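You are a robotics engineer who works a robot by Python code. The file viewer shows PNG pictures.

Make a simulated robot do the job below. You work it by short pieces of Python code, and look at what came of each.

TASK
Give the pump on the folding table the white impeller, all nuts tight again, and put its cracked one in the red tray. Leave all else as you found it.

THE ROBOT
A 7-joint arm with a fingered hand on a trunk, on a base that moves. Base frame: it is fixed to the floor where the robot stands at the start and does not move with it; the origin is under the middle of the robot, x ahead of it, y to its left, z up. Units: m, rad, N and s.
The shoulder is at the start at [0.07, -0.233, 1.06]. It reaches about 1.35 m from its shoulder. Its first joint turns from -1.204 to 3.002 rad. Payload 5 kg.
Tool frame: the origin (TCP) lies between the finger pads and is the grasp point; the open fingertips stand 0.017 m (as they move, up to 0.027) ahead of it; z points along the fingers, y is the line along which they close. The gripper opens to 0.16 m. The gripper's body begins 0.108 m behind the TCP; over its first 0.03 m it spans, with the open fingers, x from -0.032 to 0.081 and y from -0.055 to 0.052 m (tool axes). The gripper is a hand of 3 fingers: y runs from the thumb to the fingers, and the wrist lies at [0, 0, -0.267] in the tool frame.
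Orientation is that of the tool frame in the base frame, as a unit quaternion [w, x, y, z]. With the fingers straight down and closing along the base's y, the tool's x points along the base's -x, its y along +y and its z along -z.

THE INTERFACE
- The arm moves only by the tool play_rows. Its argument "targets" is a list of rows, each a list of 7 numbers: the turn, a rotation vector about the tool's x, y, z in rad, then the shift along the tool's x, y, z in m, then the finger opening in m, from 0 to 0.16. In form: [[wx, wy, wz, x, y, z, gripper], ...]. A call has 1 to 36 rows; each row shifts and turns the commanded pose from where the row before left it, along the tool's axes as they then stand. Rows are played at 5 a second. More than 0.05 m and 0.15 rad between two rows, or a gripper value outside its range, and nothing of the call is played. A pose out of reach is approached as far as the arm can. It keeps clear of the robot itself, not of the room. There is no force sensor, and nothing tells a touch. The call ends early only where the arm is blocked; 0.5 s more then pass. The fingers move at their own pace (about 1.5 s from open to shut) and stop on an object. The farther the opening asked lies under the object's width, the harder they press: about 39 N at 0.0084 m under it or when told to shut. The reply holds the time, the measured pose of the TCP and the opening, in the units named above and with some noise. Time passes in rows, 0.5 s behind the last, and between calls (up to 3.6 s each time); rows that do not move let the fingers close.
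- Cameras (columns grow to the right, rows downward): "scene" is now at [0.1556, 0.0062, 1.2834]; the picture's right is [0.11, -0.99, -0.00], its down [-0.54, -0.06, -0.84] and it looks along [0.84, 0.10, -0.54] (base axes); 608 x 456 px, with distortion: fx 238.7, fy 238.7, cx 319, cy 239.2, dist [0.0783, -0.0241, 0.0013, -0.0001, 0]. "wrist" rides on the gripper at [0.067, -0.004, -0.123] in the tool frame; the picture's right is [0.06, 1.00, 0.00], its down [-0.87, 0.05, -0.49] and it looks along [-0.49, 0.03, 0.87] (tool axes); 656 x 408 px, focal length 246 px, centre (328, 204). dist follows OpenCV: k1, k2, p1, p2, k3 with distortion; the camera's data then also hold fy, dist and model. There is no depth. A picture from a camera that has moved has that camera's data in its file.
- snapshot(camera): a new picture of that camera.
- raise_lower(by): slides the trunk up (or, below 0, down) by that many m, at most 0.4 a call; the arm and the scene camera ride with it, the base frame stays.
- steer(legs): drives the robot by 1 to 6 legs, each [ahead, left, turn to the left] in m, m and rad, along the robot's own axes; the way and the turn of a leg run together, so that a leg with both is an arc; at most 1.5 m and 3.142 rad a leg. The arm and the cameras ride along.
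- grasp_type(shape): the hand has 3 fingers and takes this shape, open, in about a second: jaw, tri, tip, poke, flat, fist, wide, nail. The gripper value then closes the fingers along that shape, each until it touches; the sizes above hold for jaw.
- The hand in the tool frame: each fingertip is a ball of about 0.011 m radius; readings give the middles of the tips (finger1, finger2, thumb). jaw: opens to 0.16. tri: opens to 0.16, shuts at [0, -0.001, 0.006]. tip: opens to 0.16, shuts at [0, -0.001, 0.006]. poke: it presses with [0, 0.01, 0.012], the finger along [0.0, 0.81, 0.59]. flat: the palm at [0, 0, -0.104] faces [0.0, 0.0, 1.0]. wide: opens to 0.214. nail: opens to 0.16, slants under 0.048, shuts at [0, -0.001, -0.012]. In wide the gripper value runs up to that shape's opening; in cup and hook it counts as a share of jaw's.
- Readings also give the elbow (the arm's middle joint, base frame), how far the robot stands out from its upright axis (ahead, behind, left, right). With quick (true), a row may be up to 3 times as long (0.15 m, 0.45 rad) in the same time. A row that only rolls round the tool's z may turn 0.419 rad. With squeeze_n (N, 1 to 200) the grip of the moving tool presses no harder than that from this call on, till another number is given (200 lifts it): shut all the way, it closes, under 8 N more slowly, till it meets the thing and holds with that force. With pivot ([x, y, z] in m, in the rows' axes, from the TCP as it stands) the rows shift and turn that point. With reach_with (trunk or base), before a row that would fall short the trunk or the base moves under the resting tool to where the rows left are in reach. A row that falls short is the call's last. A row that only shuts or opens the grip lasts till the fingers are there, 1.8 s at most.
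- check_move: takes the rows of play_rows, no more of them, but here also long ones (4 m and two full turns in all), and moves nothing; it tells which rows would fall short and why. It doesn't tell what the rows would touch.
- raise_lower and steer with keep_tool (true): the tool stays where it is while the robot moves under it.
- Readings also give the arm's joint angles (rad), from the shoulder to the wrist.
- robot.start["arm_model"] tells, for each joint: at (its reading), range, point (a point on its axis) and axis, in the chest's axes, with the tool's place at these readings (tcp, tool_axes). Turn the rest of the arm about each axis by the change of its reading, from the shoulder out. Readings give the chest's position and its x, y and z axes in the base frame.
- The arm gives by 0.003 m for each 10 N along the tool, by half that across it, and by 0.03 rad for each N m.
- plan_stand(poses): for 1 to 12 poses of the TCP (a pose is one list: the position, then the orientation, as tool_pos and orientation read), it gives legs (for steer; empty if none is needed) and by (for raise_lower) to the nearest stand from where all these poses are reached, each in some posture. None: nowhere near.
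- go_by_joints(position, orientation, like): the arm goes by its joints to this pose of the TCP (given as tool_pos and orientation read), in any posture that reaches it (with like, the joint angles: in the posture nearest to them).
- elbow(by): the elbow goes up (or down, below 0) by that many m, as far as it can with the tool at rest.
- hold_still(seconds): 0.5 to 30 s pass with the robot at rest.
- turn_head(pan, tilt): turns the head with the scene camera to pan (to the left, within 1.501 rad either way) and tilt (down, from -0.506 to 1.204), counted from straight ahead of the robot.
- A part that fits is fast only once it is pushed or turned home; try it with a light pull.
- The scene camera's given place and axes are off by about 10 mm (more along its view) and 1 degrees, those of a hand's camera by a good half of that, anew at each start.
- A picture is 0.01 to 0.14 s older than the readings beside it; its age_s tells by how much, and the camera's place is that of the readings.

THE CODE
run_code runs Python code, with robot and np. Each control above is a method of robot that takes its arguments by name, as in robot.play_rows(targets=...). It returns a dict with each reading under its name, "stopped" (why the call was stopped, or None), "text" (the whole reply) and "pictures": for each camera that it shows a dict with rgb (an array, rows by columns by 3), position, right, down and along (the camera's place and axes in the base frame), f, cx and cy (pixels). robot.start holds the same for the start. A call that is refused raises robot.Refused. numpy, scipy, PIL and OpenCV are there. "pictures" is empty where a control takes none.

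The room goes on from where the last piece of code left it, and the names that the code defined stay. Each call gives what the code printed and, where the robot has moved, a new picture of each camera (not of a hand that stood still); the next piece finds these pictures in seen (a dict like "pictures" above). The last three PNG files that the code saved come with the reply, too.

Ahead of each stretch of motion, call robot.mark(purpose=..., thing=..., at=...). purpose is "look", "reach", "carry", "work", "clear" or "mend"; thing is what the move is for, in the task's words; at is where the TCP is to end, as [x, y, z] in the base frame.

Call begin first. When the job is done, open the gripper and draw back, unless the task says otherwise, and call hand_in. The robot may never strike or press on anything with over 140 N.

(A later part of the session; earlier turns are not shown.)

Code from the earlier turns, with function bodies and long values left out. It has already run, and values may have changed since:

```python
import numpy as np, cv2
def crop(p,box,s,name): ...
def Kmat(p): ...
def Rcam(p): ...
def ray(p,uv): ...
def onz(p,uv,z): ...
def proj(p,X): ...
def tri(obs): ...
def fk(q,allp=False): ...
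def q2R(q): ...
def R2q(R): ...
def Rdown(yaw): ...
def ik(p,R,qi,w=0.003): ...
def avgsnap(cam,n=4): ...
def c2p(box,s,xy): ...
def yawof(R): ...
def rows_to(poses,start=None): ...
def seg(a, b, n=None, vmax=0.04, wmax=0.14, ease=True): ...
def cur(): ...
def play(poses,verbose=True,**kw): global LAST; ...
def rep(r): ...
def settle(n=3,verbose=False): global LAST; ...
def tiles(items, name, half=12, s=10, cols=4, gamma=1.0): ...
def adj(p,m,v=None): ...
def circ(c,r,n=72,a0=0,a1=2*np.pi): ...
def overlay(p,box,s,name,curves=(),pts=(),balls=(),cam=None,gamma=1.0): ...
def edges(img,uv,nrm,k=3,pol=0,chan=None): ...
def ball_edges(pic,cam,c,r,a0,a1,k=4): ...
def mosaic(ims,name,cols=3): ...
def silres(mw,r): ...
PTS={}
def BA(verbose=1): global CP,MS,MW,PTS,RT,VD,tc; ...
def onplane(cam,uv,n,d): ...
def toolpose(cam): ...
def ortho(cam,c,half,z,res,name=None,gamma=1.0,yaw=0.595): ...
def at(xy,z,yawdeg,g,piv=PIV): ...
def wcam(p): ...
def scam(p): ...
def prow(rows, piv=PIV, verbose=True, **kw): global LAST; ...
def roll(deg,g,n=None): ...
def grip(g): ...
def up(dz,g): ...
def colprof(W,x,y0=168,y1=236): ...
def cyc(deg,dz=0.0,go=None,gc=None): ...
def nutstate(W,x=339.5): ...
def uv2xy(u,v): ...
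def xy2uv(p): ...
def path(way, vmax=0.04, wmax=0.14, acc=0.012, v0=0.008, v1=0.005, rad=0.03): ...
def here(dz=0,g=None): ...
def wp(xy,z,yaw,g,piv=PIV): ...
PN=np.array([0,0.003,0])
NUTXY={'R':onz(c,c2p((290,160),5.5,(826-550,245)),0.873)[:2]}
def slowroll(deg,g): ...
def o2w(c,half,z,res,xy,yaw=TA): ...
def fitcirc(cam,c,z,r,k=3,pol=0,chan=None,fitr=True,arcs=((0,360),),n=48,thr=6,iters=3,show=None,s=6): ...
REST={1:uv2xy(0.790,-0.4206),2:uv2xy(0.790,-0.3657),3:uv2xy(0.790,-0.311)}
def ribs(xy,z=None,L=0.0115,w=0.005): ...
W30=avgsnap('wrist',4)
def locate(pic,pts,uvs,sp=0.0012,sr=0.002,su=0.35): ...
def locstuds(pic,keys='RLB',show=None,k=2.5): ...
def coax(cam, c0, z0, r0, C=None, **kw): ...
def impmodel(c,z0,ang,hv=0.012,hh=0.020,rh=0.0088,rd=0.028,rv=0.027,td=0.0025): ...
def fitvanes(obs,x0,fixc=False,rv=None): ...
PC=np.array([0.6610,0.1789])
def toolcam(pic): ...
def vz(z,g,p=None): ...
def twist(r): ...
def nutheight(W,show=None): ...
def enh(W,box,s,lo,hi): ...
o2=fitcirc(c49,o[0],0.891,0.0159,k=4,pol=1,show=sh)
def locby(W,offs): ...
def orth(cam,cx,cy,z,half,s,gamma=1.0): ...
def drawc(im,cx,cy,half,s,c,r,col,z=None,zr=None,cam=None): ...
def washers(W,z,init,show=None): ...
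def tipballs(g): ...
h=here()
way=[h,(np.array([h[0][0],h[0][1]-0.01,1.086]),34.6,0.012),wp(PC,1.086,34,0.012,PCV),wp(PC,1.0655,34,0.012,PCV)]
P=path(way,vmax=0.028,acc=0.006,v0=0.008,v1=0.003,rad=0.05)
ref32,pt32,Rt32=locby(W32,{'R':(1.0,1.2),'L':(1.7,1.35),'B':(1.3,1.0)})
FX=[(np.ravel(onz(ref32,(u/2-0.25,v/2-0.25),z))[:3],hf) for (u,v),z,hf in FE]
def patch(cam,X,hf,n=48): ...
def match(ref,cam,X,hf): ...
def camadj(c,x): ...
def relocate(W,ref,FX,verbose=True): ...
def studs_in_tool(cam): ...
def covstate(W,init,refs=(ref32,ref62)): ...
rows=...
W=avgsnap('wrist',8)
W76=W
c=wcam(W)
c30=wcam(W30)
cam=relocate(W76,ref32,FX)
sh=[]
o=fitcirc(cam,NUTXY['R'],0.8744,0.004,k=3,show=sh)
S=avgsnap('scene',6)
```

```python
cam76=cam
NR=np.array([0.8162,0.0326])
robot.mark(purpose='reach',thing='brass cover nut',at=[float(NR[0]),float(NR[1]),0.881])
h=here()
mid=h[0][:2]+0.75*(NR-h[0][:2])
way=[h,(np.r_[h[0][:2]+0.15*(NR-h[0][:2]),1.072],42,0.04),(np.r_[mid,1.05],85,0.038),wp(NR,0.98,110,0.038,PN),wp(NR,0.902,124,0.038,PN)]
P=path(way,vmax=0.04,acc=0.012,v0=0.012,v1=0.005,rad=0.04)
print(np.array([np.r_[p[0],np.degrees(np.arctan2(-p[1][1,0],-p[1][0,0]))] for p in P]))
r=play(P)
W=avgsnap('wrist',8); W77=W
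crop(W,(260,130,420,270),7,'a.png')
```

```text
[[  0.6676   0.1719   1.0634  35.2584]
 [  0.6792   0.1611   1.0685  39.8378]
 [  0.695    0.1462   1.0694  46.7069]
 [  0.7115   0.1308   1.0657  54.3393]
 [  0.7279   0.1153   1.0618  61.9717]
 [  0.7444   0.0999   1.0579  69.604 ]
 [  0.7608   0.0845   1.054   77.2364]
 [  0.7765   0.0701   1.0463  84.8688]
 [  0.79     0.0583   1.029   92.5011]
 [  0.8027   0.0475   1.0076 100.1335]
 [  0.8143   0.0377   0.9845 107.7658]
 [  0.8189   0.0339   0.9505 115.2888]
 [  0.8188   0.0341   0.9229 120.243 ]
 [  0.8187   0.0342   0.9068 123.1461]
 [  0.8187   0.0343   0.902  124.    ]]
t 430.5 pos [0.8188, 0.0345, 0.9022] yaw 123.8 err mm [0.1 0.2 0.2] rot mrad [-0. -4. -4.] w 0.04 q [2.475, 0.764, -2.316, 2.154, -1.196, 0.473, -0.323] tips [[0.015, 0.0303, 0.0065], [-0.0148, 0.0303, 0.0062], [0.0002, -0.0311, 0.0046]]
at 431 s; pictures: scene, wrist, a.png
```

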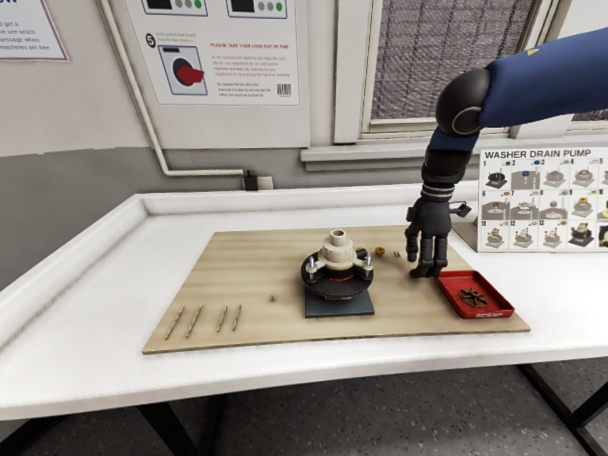

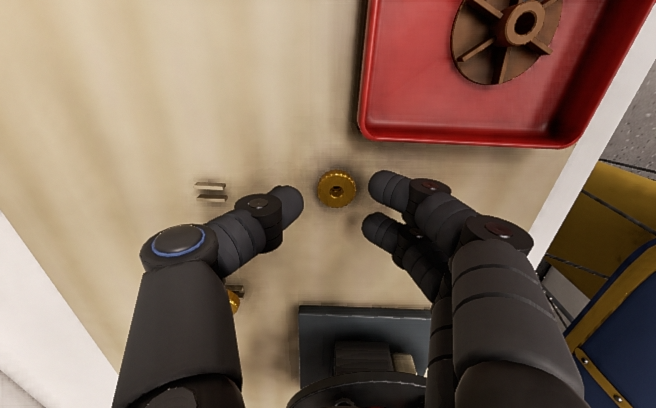

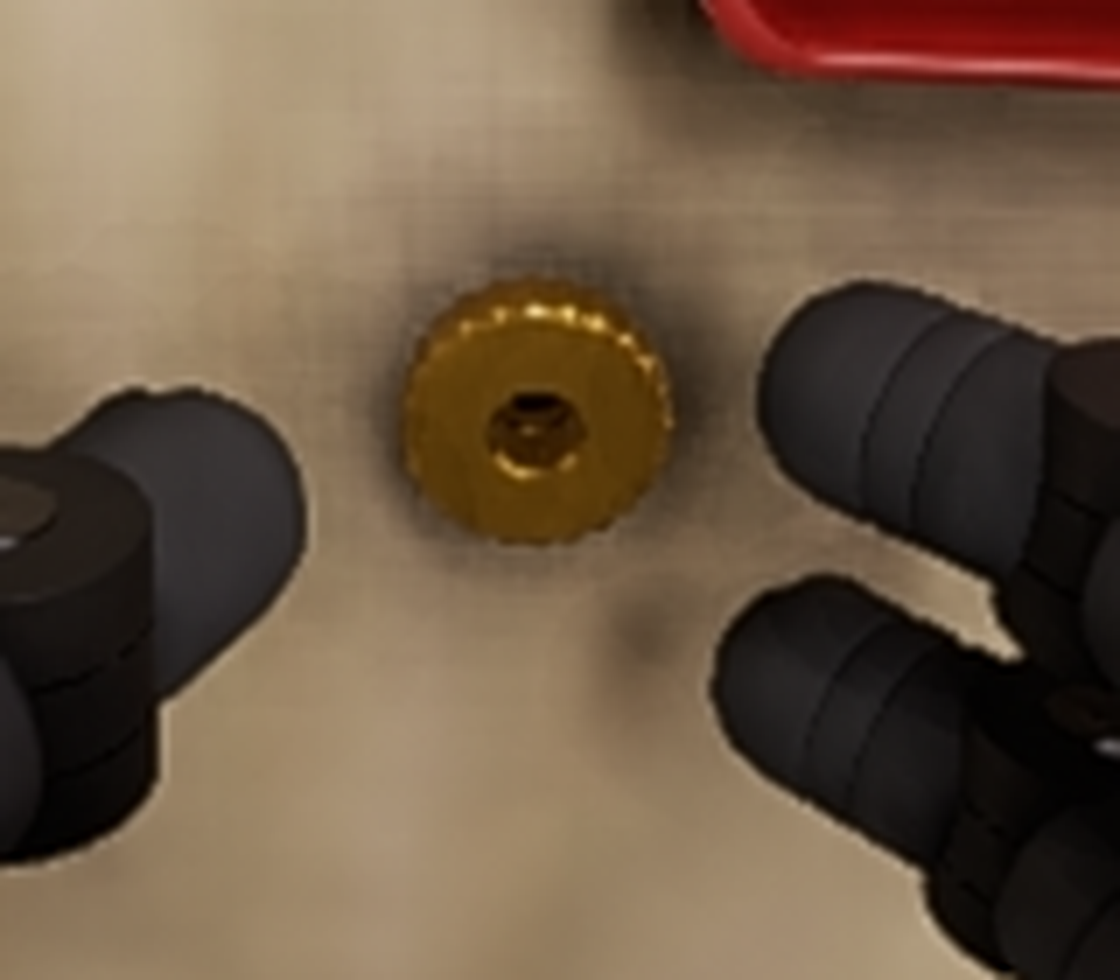

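```python
c=wcam(W77)
def ray(cam,uv):
    o=np.array(cam['position']); X=np.ravel(onz(cam,uv,0.8))[:3]; d=X-o; return o,d/np.linalg.norm(d)
def tri2(views):
    A=np.zeros((3,3));b=np.zeros(3)
    for cam,uv in views:
        o,d=ray(cam,uv); M=np.eye(3)-np.outer(d,d); A+=M;b+=M@o
    return np.linalg.solve(A,b)
uv77=(260+537/7-0.5,130+435/7-0.5); uv76=(120+514/9-0.5,120+393/9-0.5)
X=tri2([(c,uv77),(cam76,uv76)]); print(X,proj(c,X)-uv77,proj(cam76,X)-uv76)
t=toolcam(W77); pt=toolpose(c)[0]; print(pt)
sh=[]
for z in (X[2]-pt[2],):
    c0=np.ravel(onz(t,uv77,z))[:2]; print(z,c0)
    print(fitcirc(t,c0,z,0.014,k=2,arcs=((80,280),),show=sh))
    print(fitcirc(t,c0,z,0.005,k=1.5,show=sh))
mosaic(sh,'a.png',cols=2)
```

```text
Traceback (most recent call last):
  File "code135", line 3, in ray
    o=np.array(cam['position']); X=np.ravel(onz(cam,uv,0.8))[:3]; d=X-o; return o,d/np.linalg.norm(d)
                                            ~~~^^^^^^^^^^^^
  File "code2", line 13, in onz
    o,v=ray(p,uv); return o+v*(z-o[2])/v[2]
        ~~~^^^^^^
  File "code135", line 3, in ray
    o=np.array(cam['position']); X=np.ravel(onz(cam,uv,0.8))[:3]; d=X-o; return o,d/np.linalg.norm(d)
                                            ~~~^^^^^^^^^^^^
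  File "code2", line 13, in onz
    o,v=ray(p,uv); return o+v*(z-o[2])/v[2]
        ~~~^^^^^^
RecursionError: maximum recursion depth exceeded
at 431 s; pictures: none, as the robot has not moved
```

```python
def ray(p,uv):
    K=np.array([[p['f'],0,p['cx']],[0,p.get('fy',p['f']),p['cy']],[0,0,1.]])
    d=np.array(p.get('dist',[0,0,0,0,0]),float)
    xy=cv2.undistortPoints(np.array(uv,float).reshape(1,1,2),K,d).ravel()
    v=xy[0]*np.array(p['right'])+xy[1]*np.array(p['down'])+np.array(p['along'])
    return np.array(p['position'],float),v/np.linalg.norm(v)
c=wcam(W77)
print(proj(c,onz(c,(100,50),0.87)), proj(scam(S),onz(scam(S),(100,300),0.87)))
uv77=(260+537/7-0.5,130+435/7-0.5); uv76=(120+514/9-0.5,120+393/9-0.5)
X=tri2([(c,uv77),(cam76,uv76)]); print(X,proj(c,X)-uv77,proj(cam76,X)-uv76)
t=toolcam(W77); pt=toolpose(c)[0]; print(pt)
sh=[]
for z in (X[2]-pt[2],):
    c0=np.ravel(onz(t,uv77,z))[:2]; print(z,c0)
    print(fitcirc(t,c0,z,0.014,k=2,arcs=((80,280),),show=sh))
    print(fitcirc(t,c0,z,0.005,k=1.5,show=sh))
mosaic(sh,'a.png',cols=2)
```

```text
[[100.  50.]] [[100. 300.]]
[0.817  0.0324 0.8771] [[ 0.5063 -0.18  ]] [[0.1506 0.2632]]
[0.819  0.0341 0.902 ]
-0.024863201286810743 [ 0.0002 -0.0023]
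(array([ 0.0006, -0.002 ]), np.float64(0.013512573592502838), 26, 0.00022663357635648636)
(array([ 0.0007, -0.0022]), np.float64(0.004421212405911428), 48, 0.00016468465705437706)
at 431 s; pictures: a.png
```

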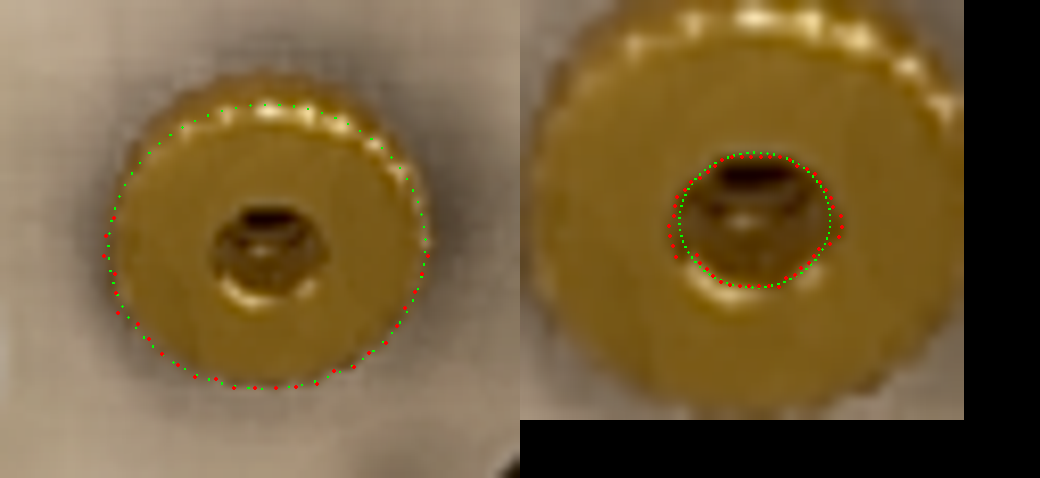

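```python
rows=[[0,0,0,0,-0.0004,0.004,0.036],[0,0,0,0,-0.0003,0.007,0.034],[0,0,0,0,0,0.006,0.034],[0,0,0,0,0,0.003,0.034],[0,0,0,0,0,0.0012,0.034],[0,0,0,0,0,0,0.010]]
r=prow(rows,piv=PN,squeeze_n=12)
W=avgsnap('wrist',8); W78=W
crop(W,(260,130,420,270),7,'a.png')
```

```text
t 432.7 pos [0.8189, 0.0341, 0.8799] yaw 123.8 err mm [-0.4 -0.6 -0.9] rot mrad [-0. -4. -4.] w 0.0198 q [2.409, 0.789, -2.267, 2.161, -1.223, 0.428, -0.318] tips [[0.0151, 0.0196, 0.0063], [-0.0151, 0.0194, 0.0059], [-0.0004, -0.0193, 0.0039]]
at 433 s; pictures: scene, wrist, a.png
```

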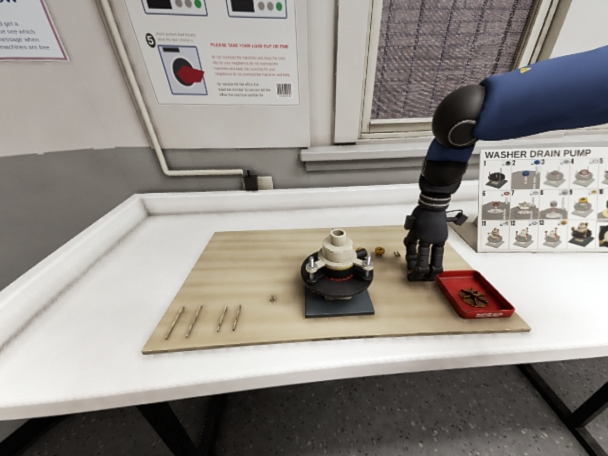

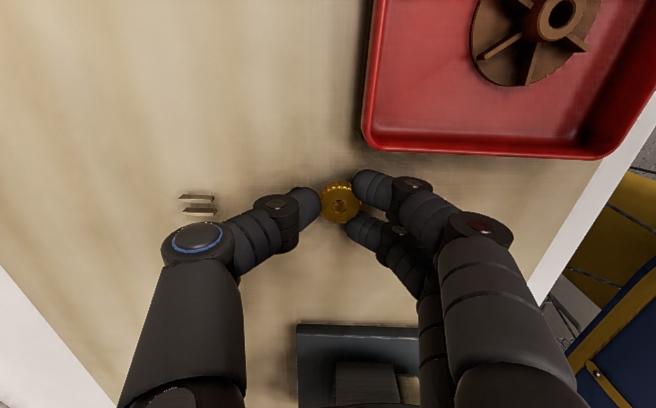

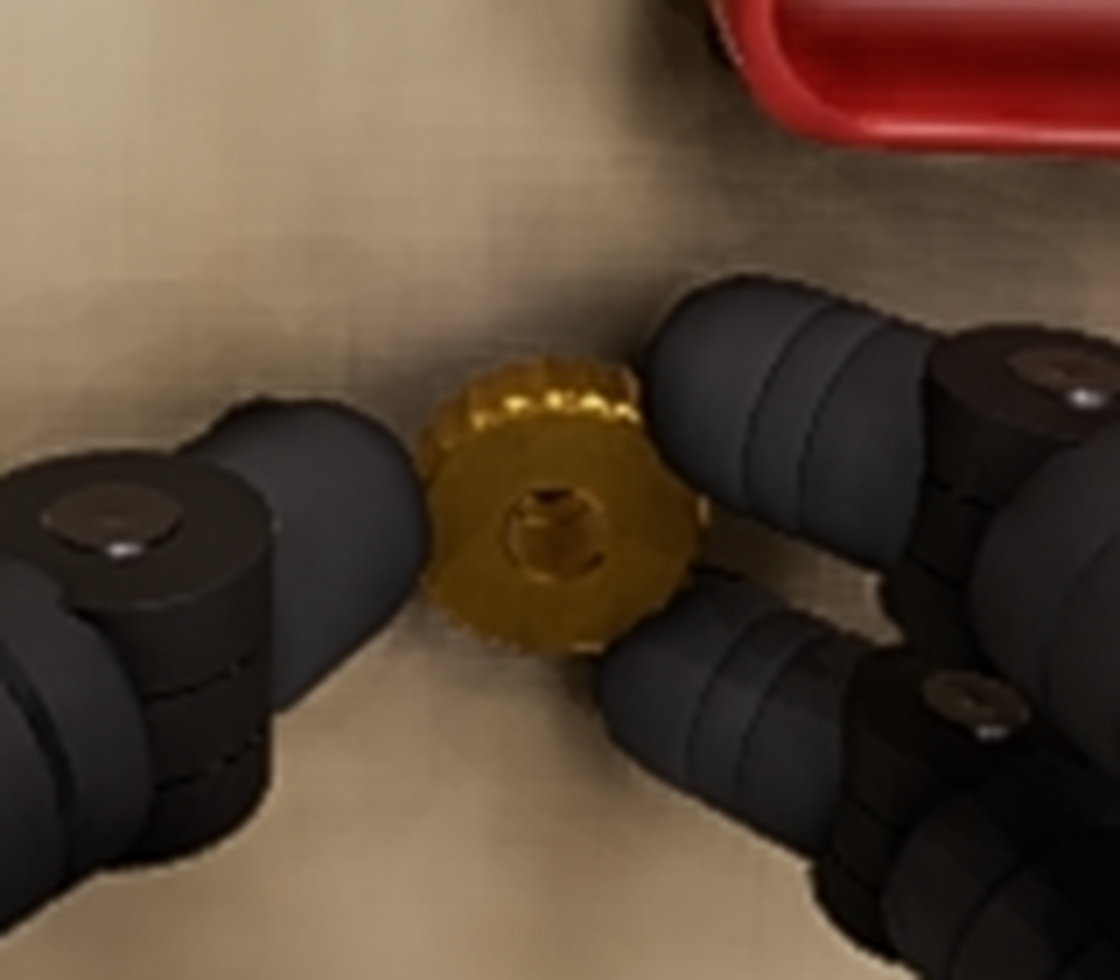

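```python
SR=np.array(PTS['studR'][:2])
robot.mark(purpose='carry',thing='brass cover nut',at=[float(SR[0]),float(SR[1]),1.003])
h=here()
way=[h,(np.r_[h[0][:2]+0.08*(SR-h[0][:2]),1.0],126,0.010),wp(SR+0.35*(h[0][:2]-SR),1.055,131,0.010,PN),wp(SR,1.055,135,0.010,PN),wp(SR,1.028,135,0.010,PN)]
P=path(way,vmax=0.036,acc=0.009,v0=0.005,v1=0.004,rad=0.04)
print(np.array([p[0] for p in P]))
r=play(P,squeeze_n=14)
W=avgsnap('wrist',8); W79=W
c=wcam(W)
overlay(W,(260,130,420,270),7,'a.png',curves=[circ(np.r_[SR,0.9996],0.003),circ(np.r_[SR,0.980],0.0113)],cam=c,gamma=0.8)
```

```text
[[0.8188 0.0349 0.8855]
 [0.8174 0.0356 0.8987]
 [0.815  0.0366 0.9204]
 [0.8118 0.0381 0.9505]
 [0.8053 0.0413 0.9837]
 [0.7871 0.0504 1.0106]
 [0.761  0.0635 1.0283]
 [0.734  0.077  1.0441]
 [0.7046 0.0913 1.0538]
 [0.6782 0.1039 1.0541]
 [0.6628 0.1111 1.0441]
 [0.6625 0.1112 1.0318]
 [0.6625 0.1112 1.028 ]]
t 435.7 pos [0.6619, 0.1111, 1.0283] yaw 135.0 err mm [-0.6 -0.1  0.3] rot mrad [-3. -7. -0.] w 0.0096 q [2.553, 0.604, -1.995, 2.229, -1.229, 0.717, -0.182] tips [[0.0141, 0.0153, 0.0063], [-0.016, 0.0142, 0.0063], [-0.0004, -0.016, 0.0046]]
at 436 s; pictures: scene, wrist, a.png
```

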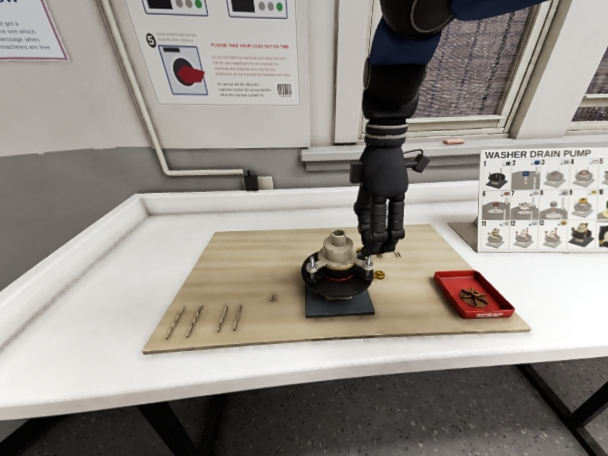

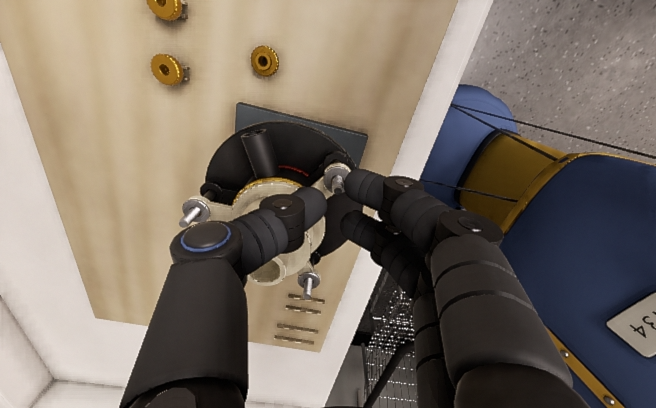

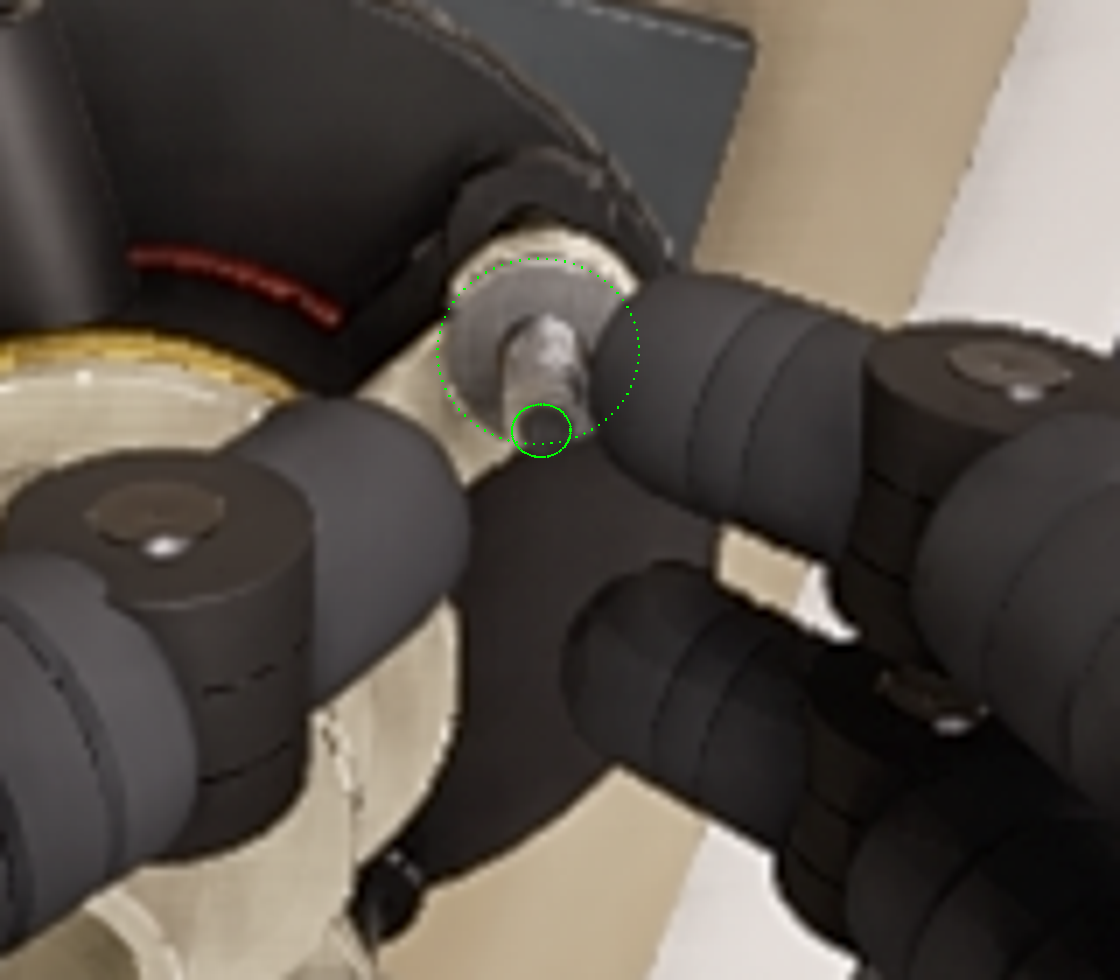

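```python
crop(W79,(130,0,330,110),7,'a.png')
S=avgsnap('scene',8); crop(S,(340,235,420,295),14,'b.png')
c=wcam(W79); X=np.ravel(onz(c,(263,60),0.870)); print(X,xy2uv(X[:2]))
```

```text
[0.7722 0.1087 0.87  ] [ 0.7005 -0.3428]
at 436 s; pictures: a.png, b.png
```

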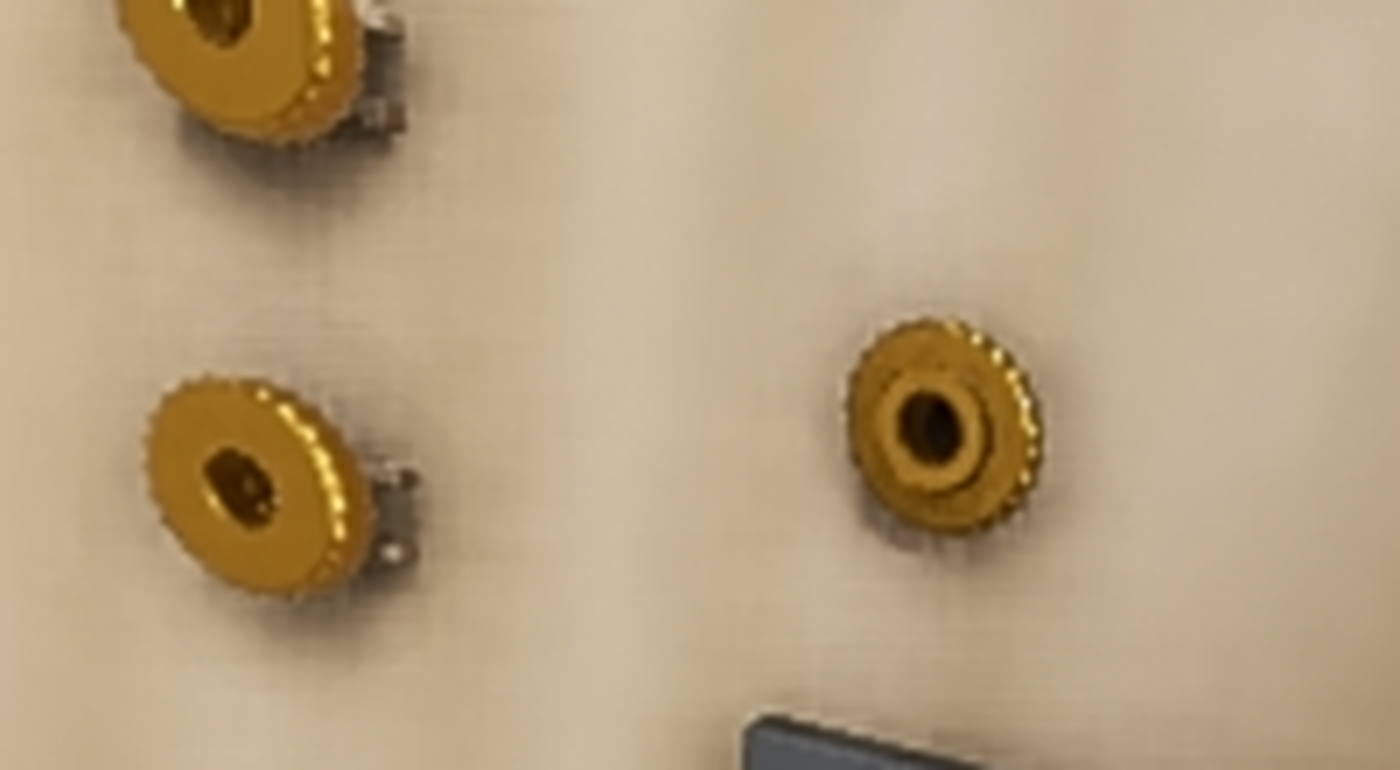

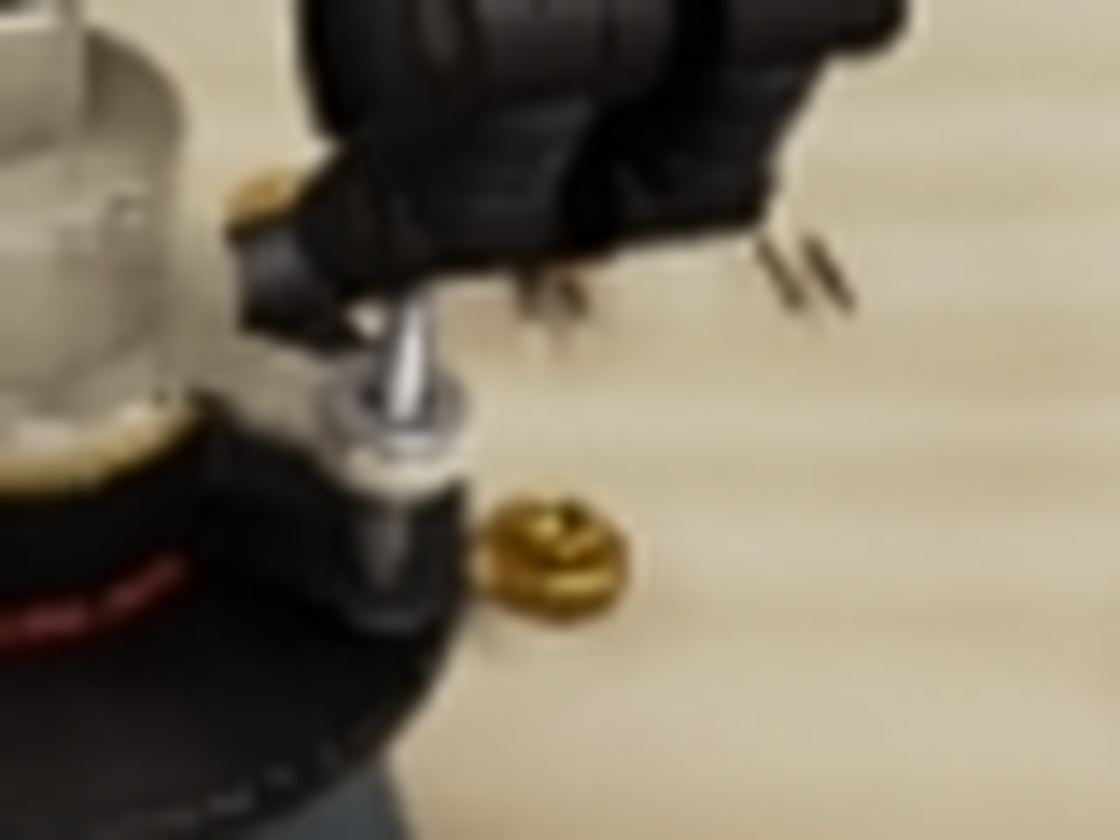

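```python
print([k for k in robot.start.keys()])
c=wcam(W79)
print(np.ravel(onz(c,(130+238/7-0.5,485/7-0.5),0.882)),np.ravel(onz(c,(130+218/7-0.5,5/7-0.5),0.882)),uv2xy(0.7915,-0.366),uv2xy(0.790,-0.310))
NL=np.array(uv2xy(0.7915,-0.366))
robot.mark(purpose='reach',thing='brass cover nut',at=[float(NL[0]),float(NL[1]),0.884])
h=here()
way=[h,(np.r_[h[0][:2]+0.15*(NL-h[0][:2]),1.048],136,0.02),(np.r_[h[0][:2]+0.75*(NL-h[0][:2]),1.03],139,0.038),wp(NL,0.97,140,0.038,PN),wp(NL,0.906,140,0.038,PN)]
P=path(way,vmax=0.04,acc=0.012,v0=0.010,v1=0.005,rad=0.04)
print(np.array([p[0] for p in P]))
r=play(P)
W=avgsnap('wrist',8); W80=W
crop(W,(260,130,420,270),7,'a.png')
```

```text
['stopped', 'text', 't', 'tool_pos', 'orientation', 'gripper_width', 'shape', 'fingertips', 'joint angles', 'elbow', 'trunk travel left (down, up)', 'robot x, y, heading', 'stands out', 'chest position', 'chest axes', 'head pan, tilt', 'pictures', 'arm_model']
[0.8309 0.1863 0.882 ] [0.8608 0.1399 0.882 ] [0.8606 0.1405] [0.828  0.1861]
[[0.6701 0.1123 1.0331]
 [0.6878 0.115  1.0424]
 [0.7187 0.1195 1.0436]
 [0.7549 0.1249 1.0385]
 [0.7907 0.1303 1.0314]
 [0.8225 0.1355 1.0139]
 [0.8469 0.1399 0.9867]
 [0.8611 0.1426 0.953 ]
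 [0.8626 0.1428 0.9263]
 [0.8626 0.1428 0.9106]
 [0.8626 0.1428 0.906 ]]
t 438.3 pos [0.8638, 0.1437, 0.9059] yaw 139.9 err mm [ 1.2  0.9 -0.1] rot mrad [ 1.  2. -2.] w 0.0377 q [2.344, 0.595, -2.244, 1.918, -1.185, 0.513, -0.637] tips [[0.0146, 0.0293, 0.0058], [-0.0148, 0.0294, 0.0075], [0.0007, -0.0308, 0.0045]]
at 438 s; pictures: scene, wrist, a.png
```

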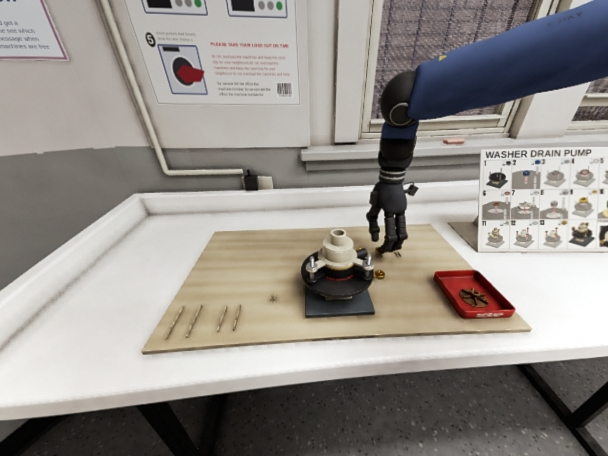

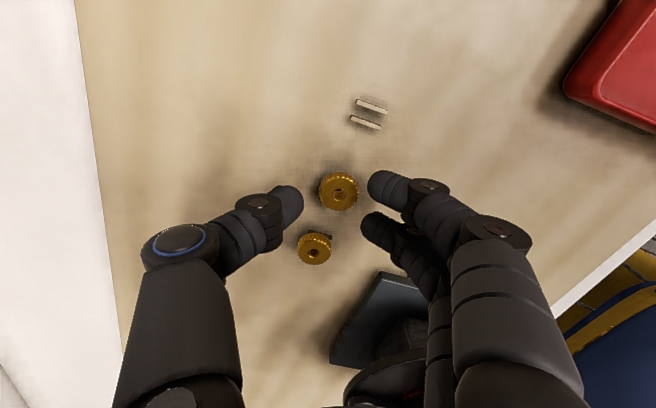

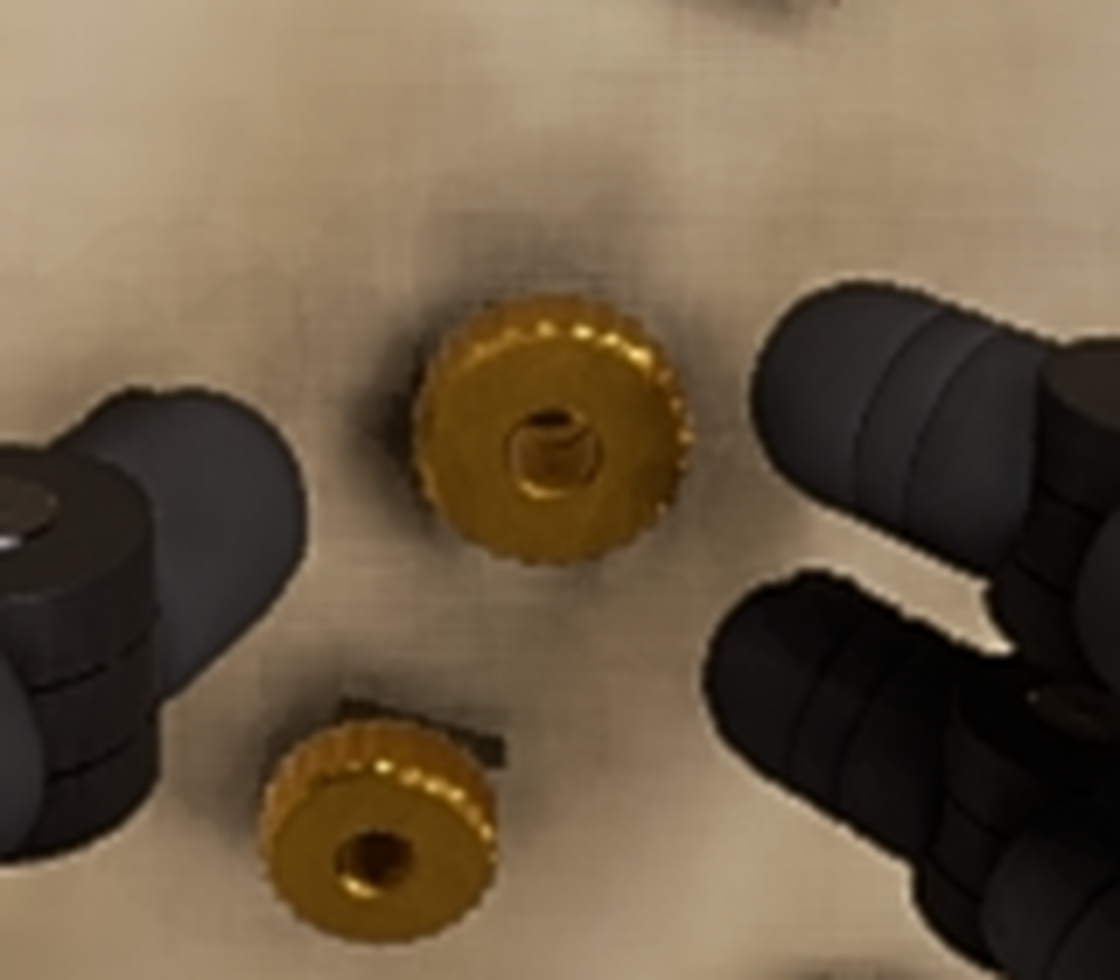

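```python
t=toolcam(W80); c=wcam(W80); c79=wcam(W79); sh=[]
uvL=(260+553/7-0.5,130+453/7-0.5); uvB=(260+377/7-0.5,130+861/7-0.5)
XL=tri2([(c,uvL),(c79,(130+218/7-0.5,5/7-0.5))]); XB=tri2([(c,uvB),(c79,(130+238/7-0.5,485/7-0.5))]); print(XL,XB,toolpose(c)[0])
z=0.882-0.906
for uv in (uvL,uvB):
    c0=np.ravel(onz(t,uv,z))[:2]; o=fitcirc(t,c0,z,0.014,k=2,arcs=((80,280),),show=sh); print(c0,o)
cB=o[0]
overlay(W80,(290,222,340,272),20,'b.png',curves=[circ(np.r_[cB,z],0.0137),circ(np.r_[cB,z-0.008],0.014),circ(np.r_[cB,z-0.010],0.014)],cam=t)
mosaic(sh,'a.png',cols=2)
```

```text
[0.8605 0.1402 0.8827] [0.8303 0.1862 0.8841] [0.8637 0.143  0.9061]
[-0.0013 -0.004 ] (array([-0.0008, -0.0037]), np.float64(0.01375402360563419), 26, 0.00014813993755073435)
[-0.0557  0.012 ] (array([-0.0554,  0.0118]), np.float64(0.013406882890683796), 26, 0.00016933151851993358)
at 438 s; pictures: b.png, a.png
```

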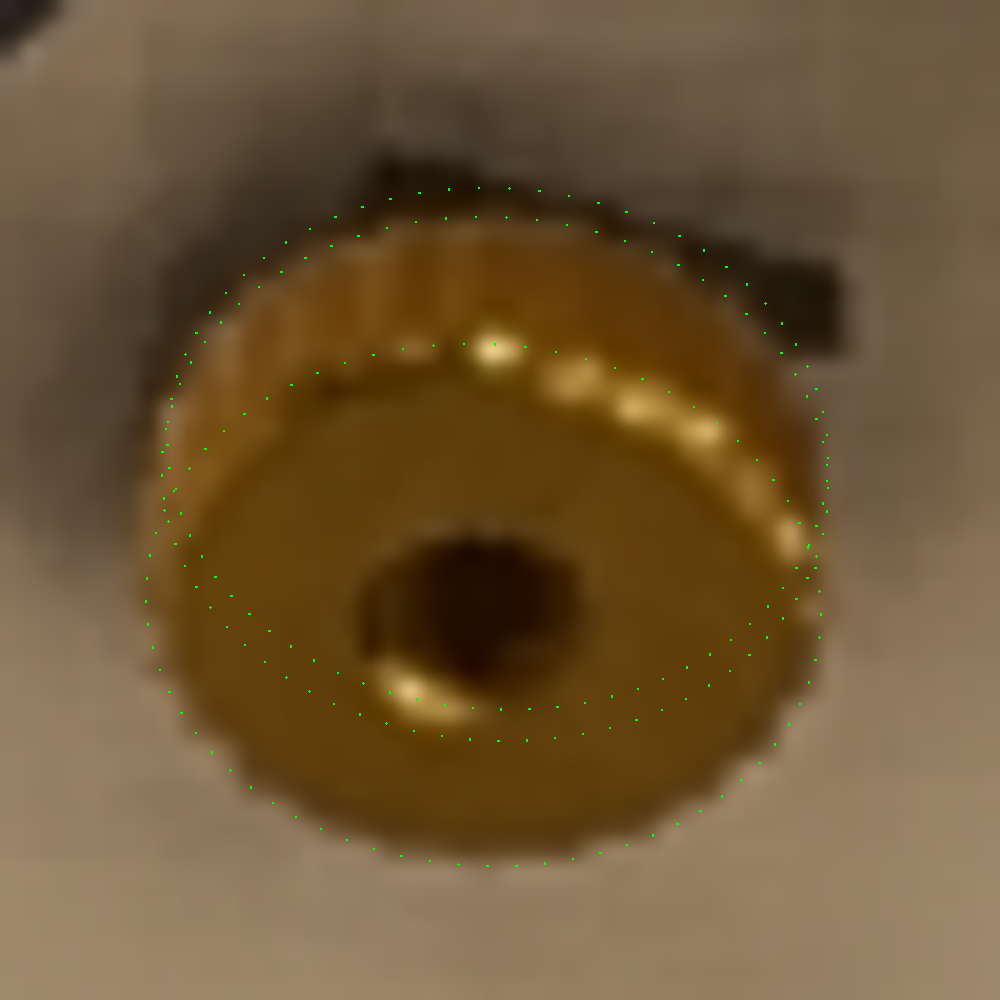

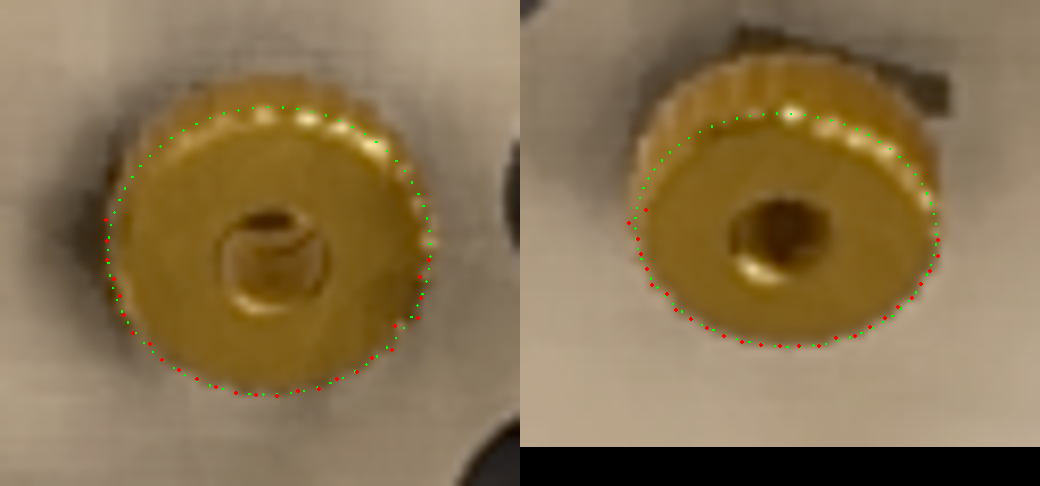

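```python
rows=[[0,0,0,-0.0004,0.0004,0.005,0.036],[0,0,0,-0.0003,0.0003,0.008,0.034],[0,0,0,0,0,0.006,0.034],[0,0,0,0,0,0.0035,0.034],[0,0,0,0,0,0,0.010]]
r=prow(rows,piv=PN,squeeze_n=14)
Wg=avgsnap('wrist',6)
SL=np.array(PTS['studL'][:2])
robot.mark(purpose='carry',thing='brass cover nut',at=[float(SL[0]),float(SL[1]),0.999])
r=prow([[0,0,0,0,0,-0.004,0.010],[0,0,0,0,0,-0.008,0.010]],piv=PN,squeeze_n=14)
W=avgsnap('wrist',6); W81=W
def nutin(W,z=-0.0012,show=None,c0=(0,-0.003)):
    t=toolcam(W); b=fitcirc(t,c0,z,0.0046,k=2.5,show=show); 
    return b
sh=[]; print(nutin(Wg,show=sh),nutin(W,show=sh)); mosaic(sh,'b.png',cols=2)
crop(W,(260,130,420,270),7,'a.png')
```

```text
t 440.7 pos [0.8616, 0.1416, 0.8845] yaw 139.9 err mm [ 0.  -1.2  1. ] rot mrad [-1. -2. -2.] w 0.0181 q [2.323, 0.595, -2.258, 1.934, -1.157, 0.483, -0.618] tips [[0.0154, 0.0188, 0.0055], [-0.0157, 0.0189, 0.0065], [0.0004, -0.0203, 0.004]]
t 441.6 pos [0.8622, 0.1429, 0.8956] yaw 139.9 err mm [0.6 0.1 0.1] rot mrad [ 2. -1. -2.] w 0.0181 q [2.337, 0.595, -2.251, 1.927, -1.169, 0.499, -0.625] tips [[0.0154, 0.0188, 0.0055], [-0.0157, 0.0189, 0.0065], [0.0004, -0.0203, 0.004]]
(array([-0.0005, -0.0035]), np.float64(0.0046088331588206004), 48, 0.00018233894560441876) (array([-0.0005, -0.0034]), np.float64(0.0045422802880228565), 46, 0.00020520259443380278)
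at 442 s; pictures: scene, wrist, b.png, a.png
```

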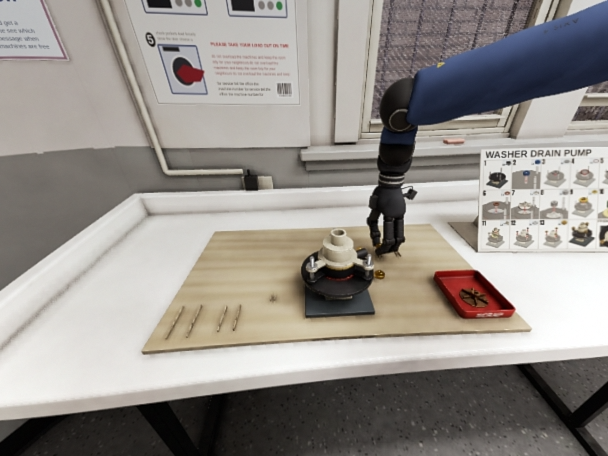

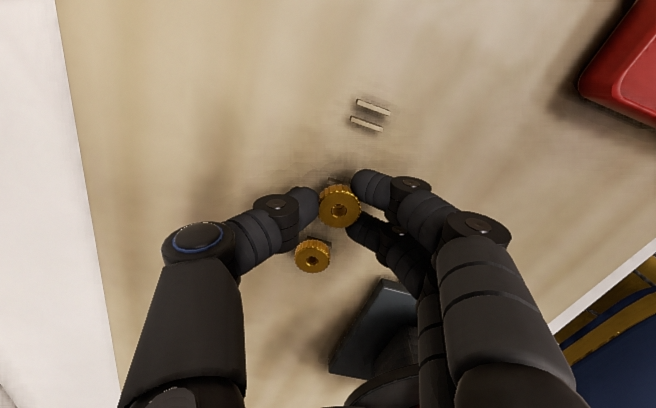

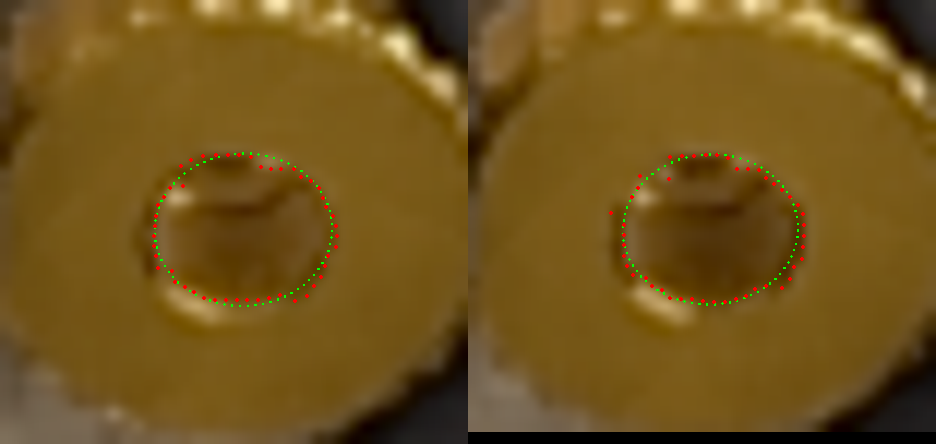

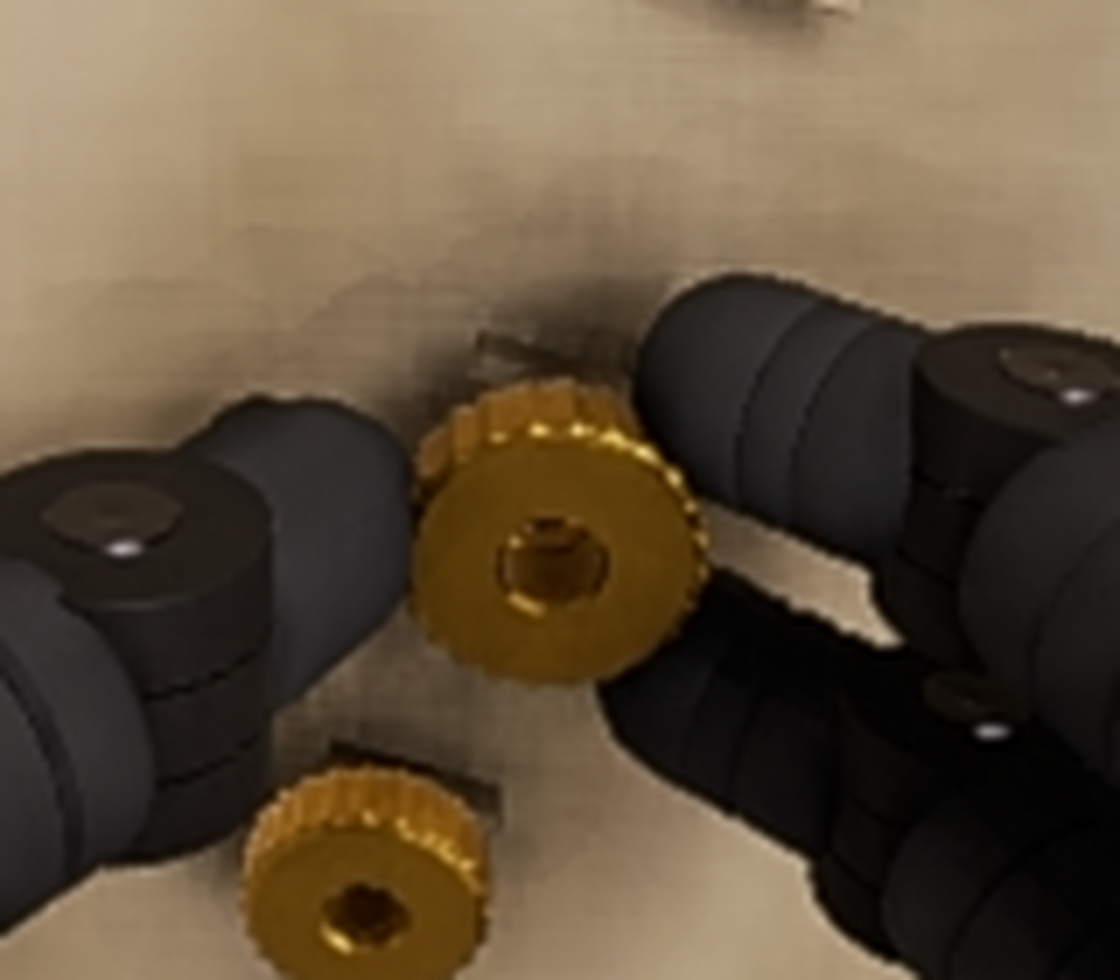

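```python
h=here()
way=[h,(np.r_[h[0][:2]+0.06*(SL-h[0][:2]),1.01],148,0.010),(np.r_[h[0][:2]+0.35*(SL-h[0][:2]),1.078],162,0.010),wp(SL,1.078,184,0.010,PN),wp(SL,1.024,186,0.010,PN)]
P=path(way,vmax=0.038,acc=0.010,v0=0.010,v1=0.004,rad=0.04)
print(np.array([p[0] for p in P]))
r=play(P,squeeze_n=14)
W=avgsnap('wrist',8); W82=W
c=wcam(W)
overlay(W,(260,130,420,270),7,'a.png',curves=[circ(np.r_[SL,0.9996],0.003),circ(np.r_[SL,0.980],0.0113)],cam=c,gamma=0.8)
tiles([(W,proj(c,PTS['stud'+k])[0],k) for k in 'RLB'],'b.png',half=12,s=11)
print(nutin(W))
```

```text
[[0.8602 0.1431 0.9053]
 [0.8575 0.1437 0.9249]
 [0.8534 0.1446 0.9542]
 [0.8467 0.1461 0.9911]
 [0.8289 0.1501 1.0237]
 [0.8016 0.1563 1.0487]
 [0.7717 0.1631 1.0701]
 [0.7362 0.1716 1.078 ]
 [0.6997 0.1805 1.078 ]
 [0.6632 0.1893 1.078 ]
 [0.6267 0.1982 1.0779]
 [0.5982 0.2051 1.065 ]
 [0.595  0.2059 1.0418]
 [0.5949 0.2059 1.028 ]
 [0.5949 0.2059 1.024 ]]
t 444.9 pos [0.5961, 0.2071, 1.0223] yaw -174.0 err mm [ 1.2  1.2 -1.7] rot mrad [-4. -2. -1.] w 0.0182 q [2.515, 0.401, -1.941, 2.157, -1.105, 0.728, -0.885] tips [[0.0154, 0.0188, 0.0055], [-0.0151, 0.0183, 0.0061], [0.0, -0.0199, 0.005]]
(array([-0.0012, -0.003 ]), np.float64(0.004747893637075731), 48, 0.00012067019416086948)
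at 445 s; pictures: scene, wrist, a.png, b.png
```

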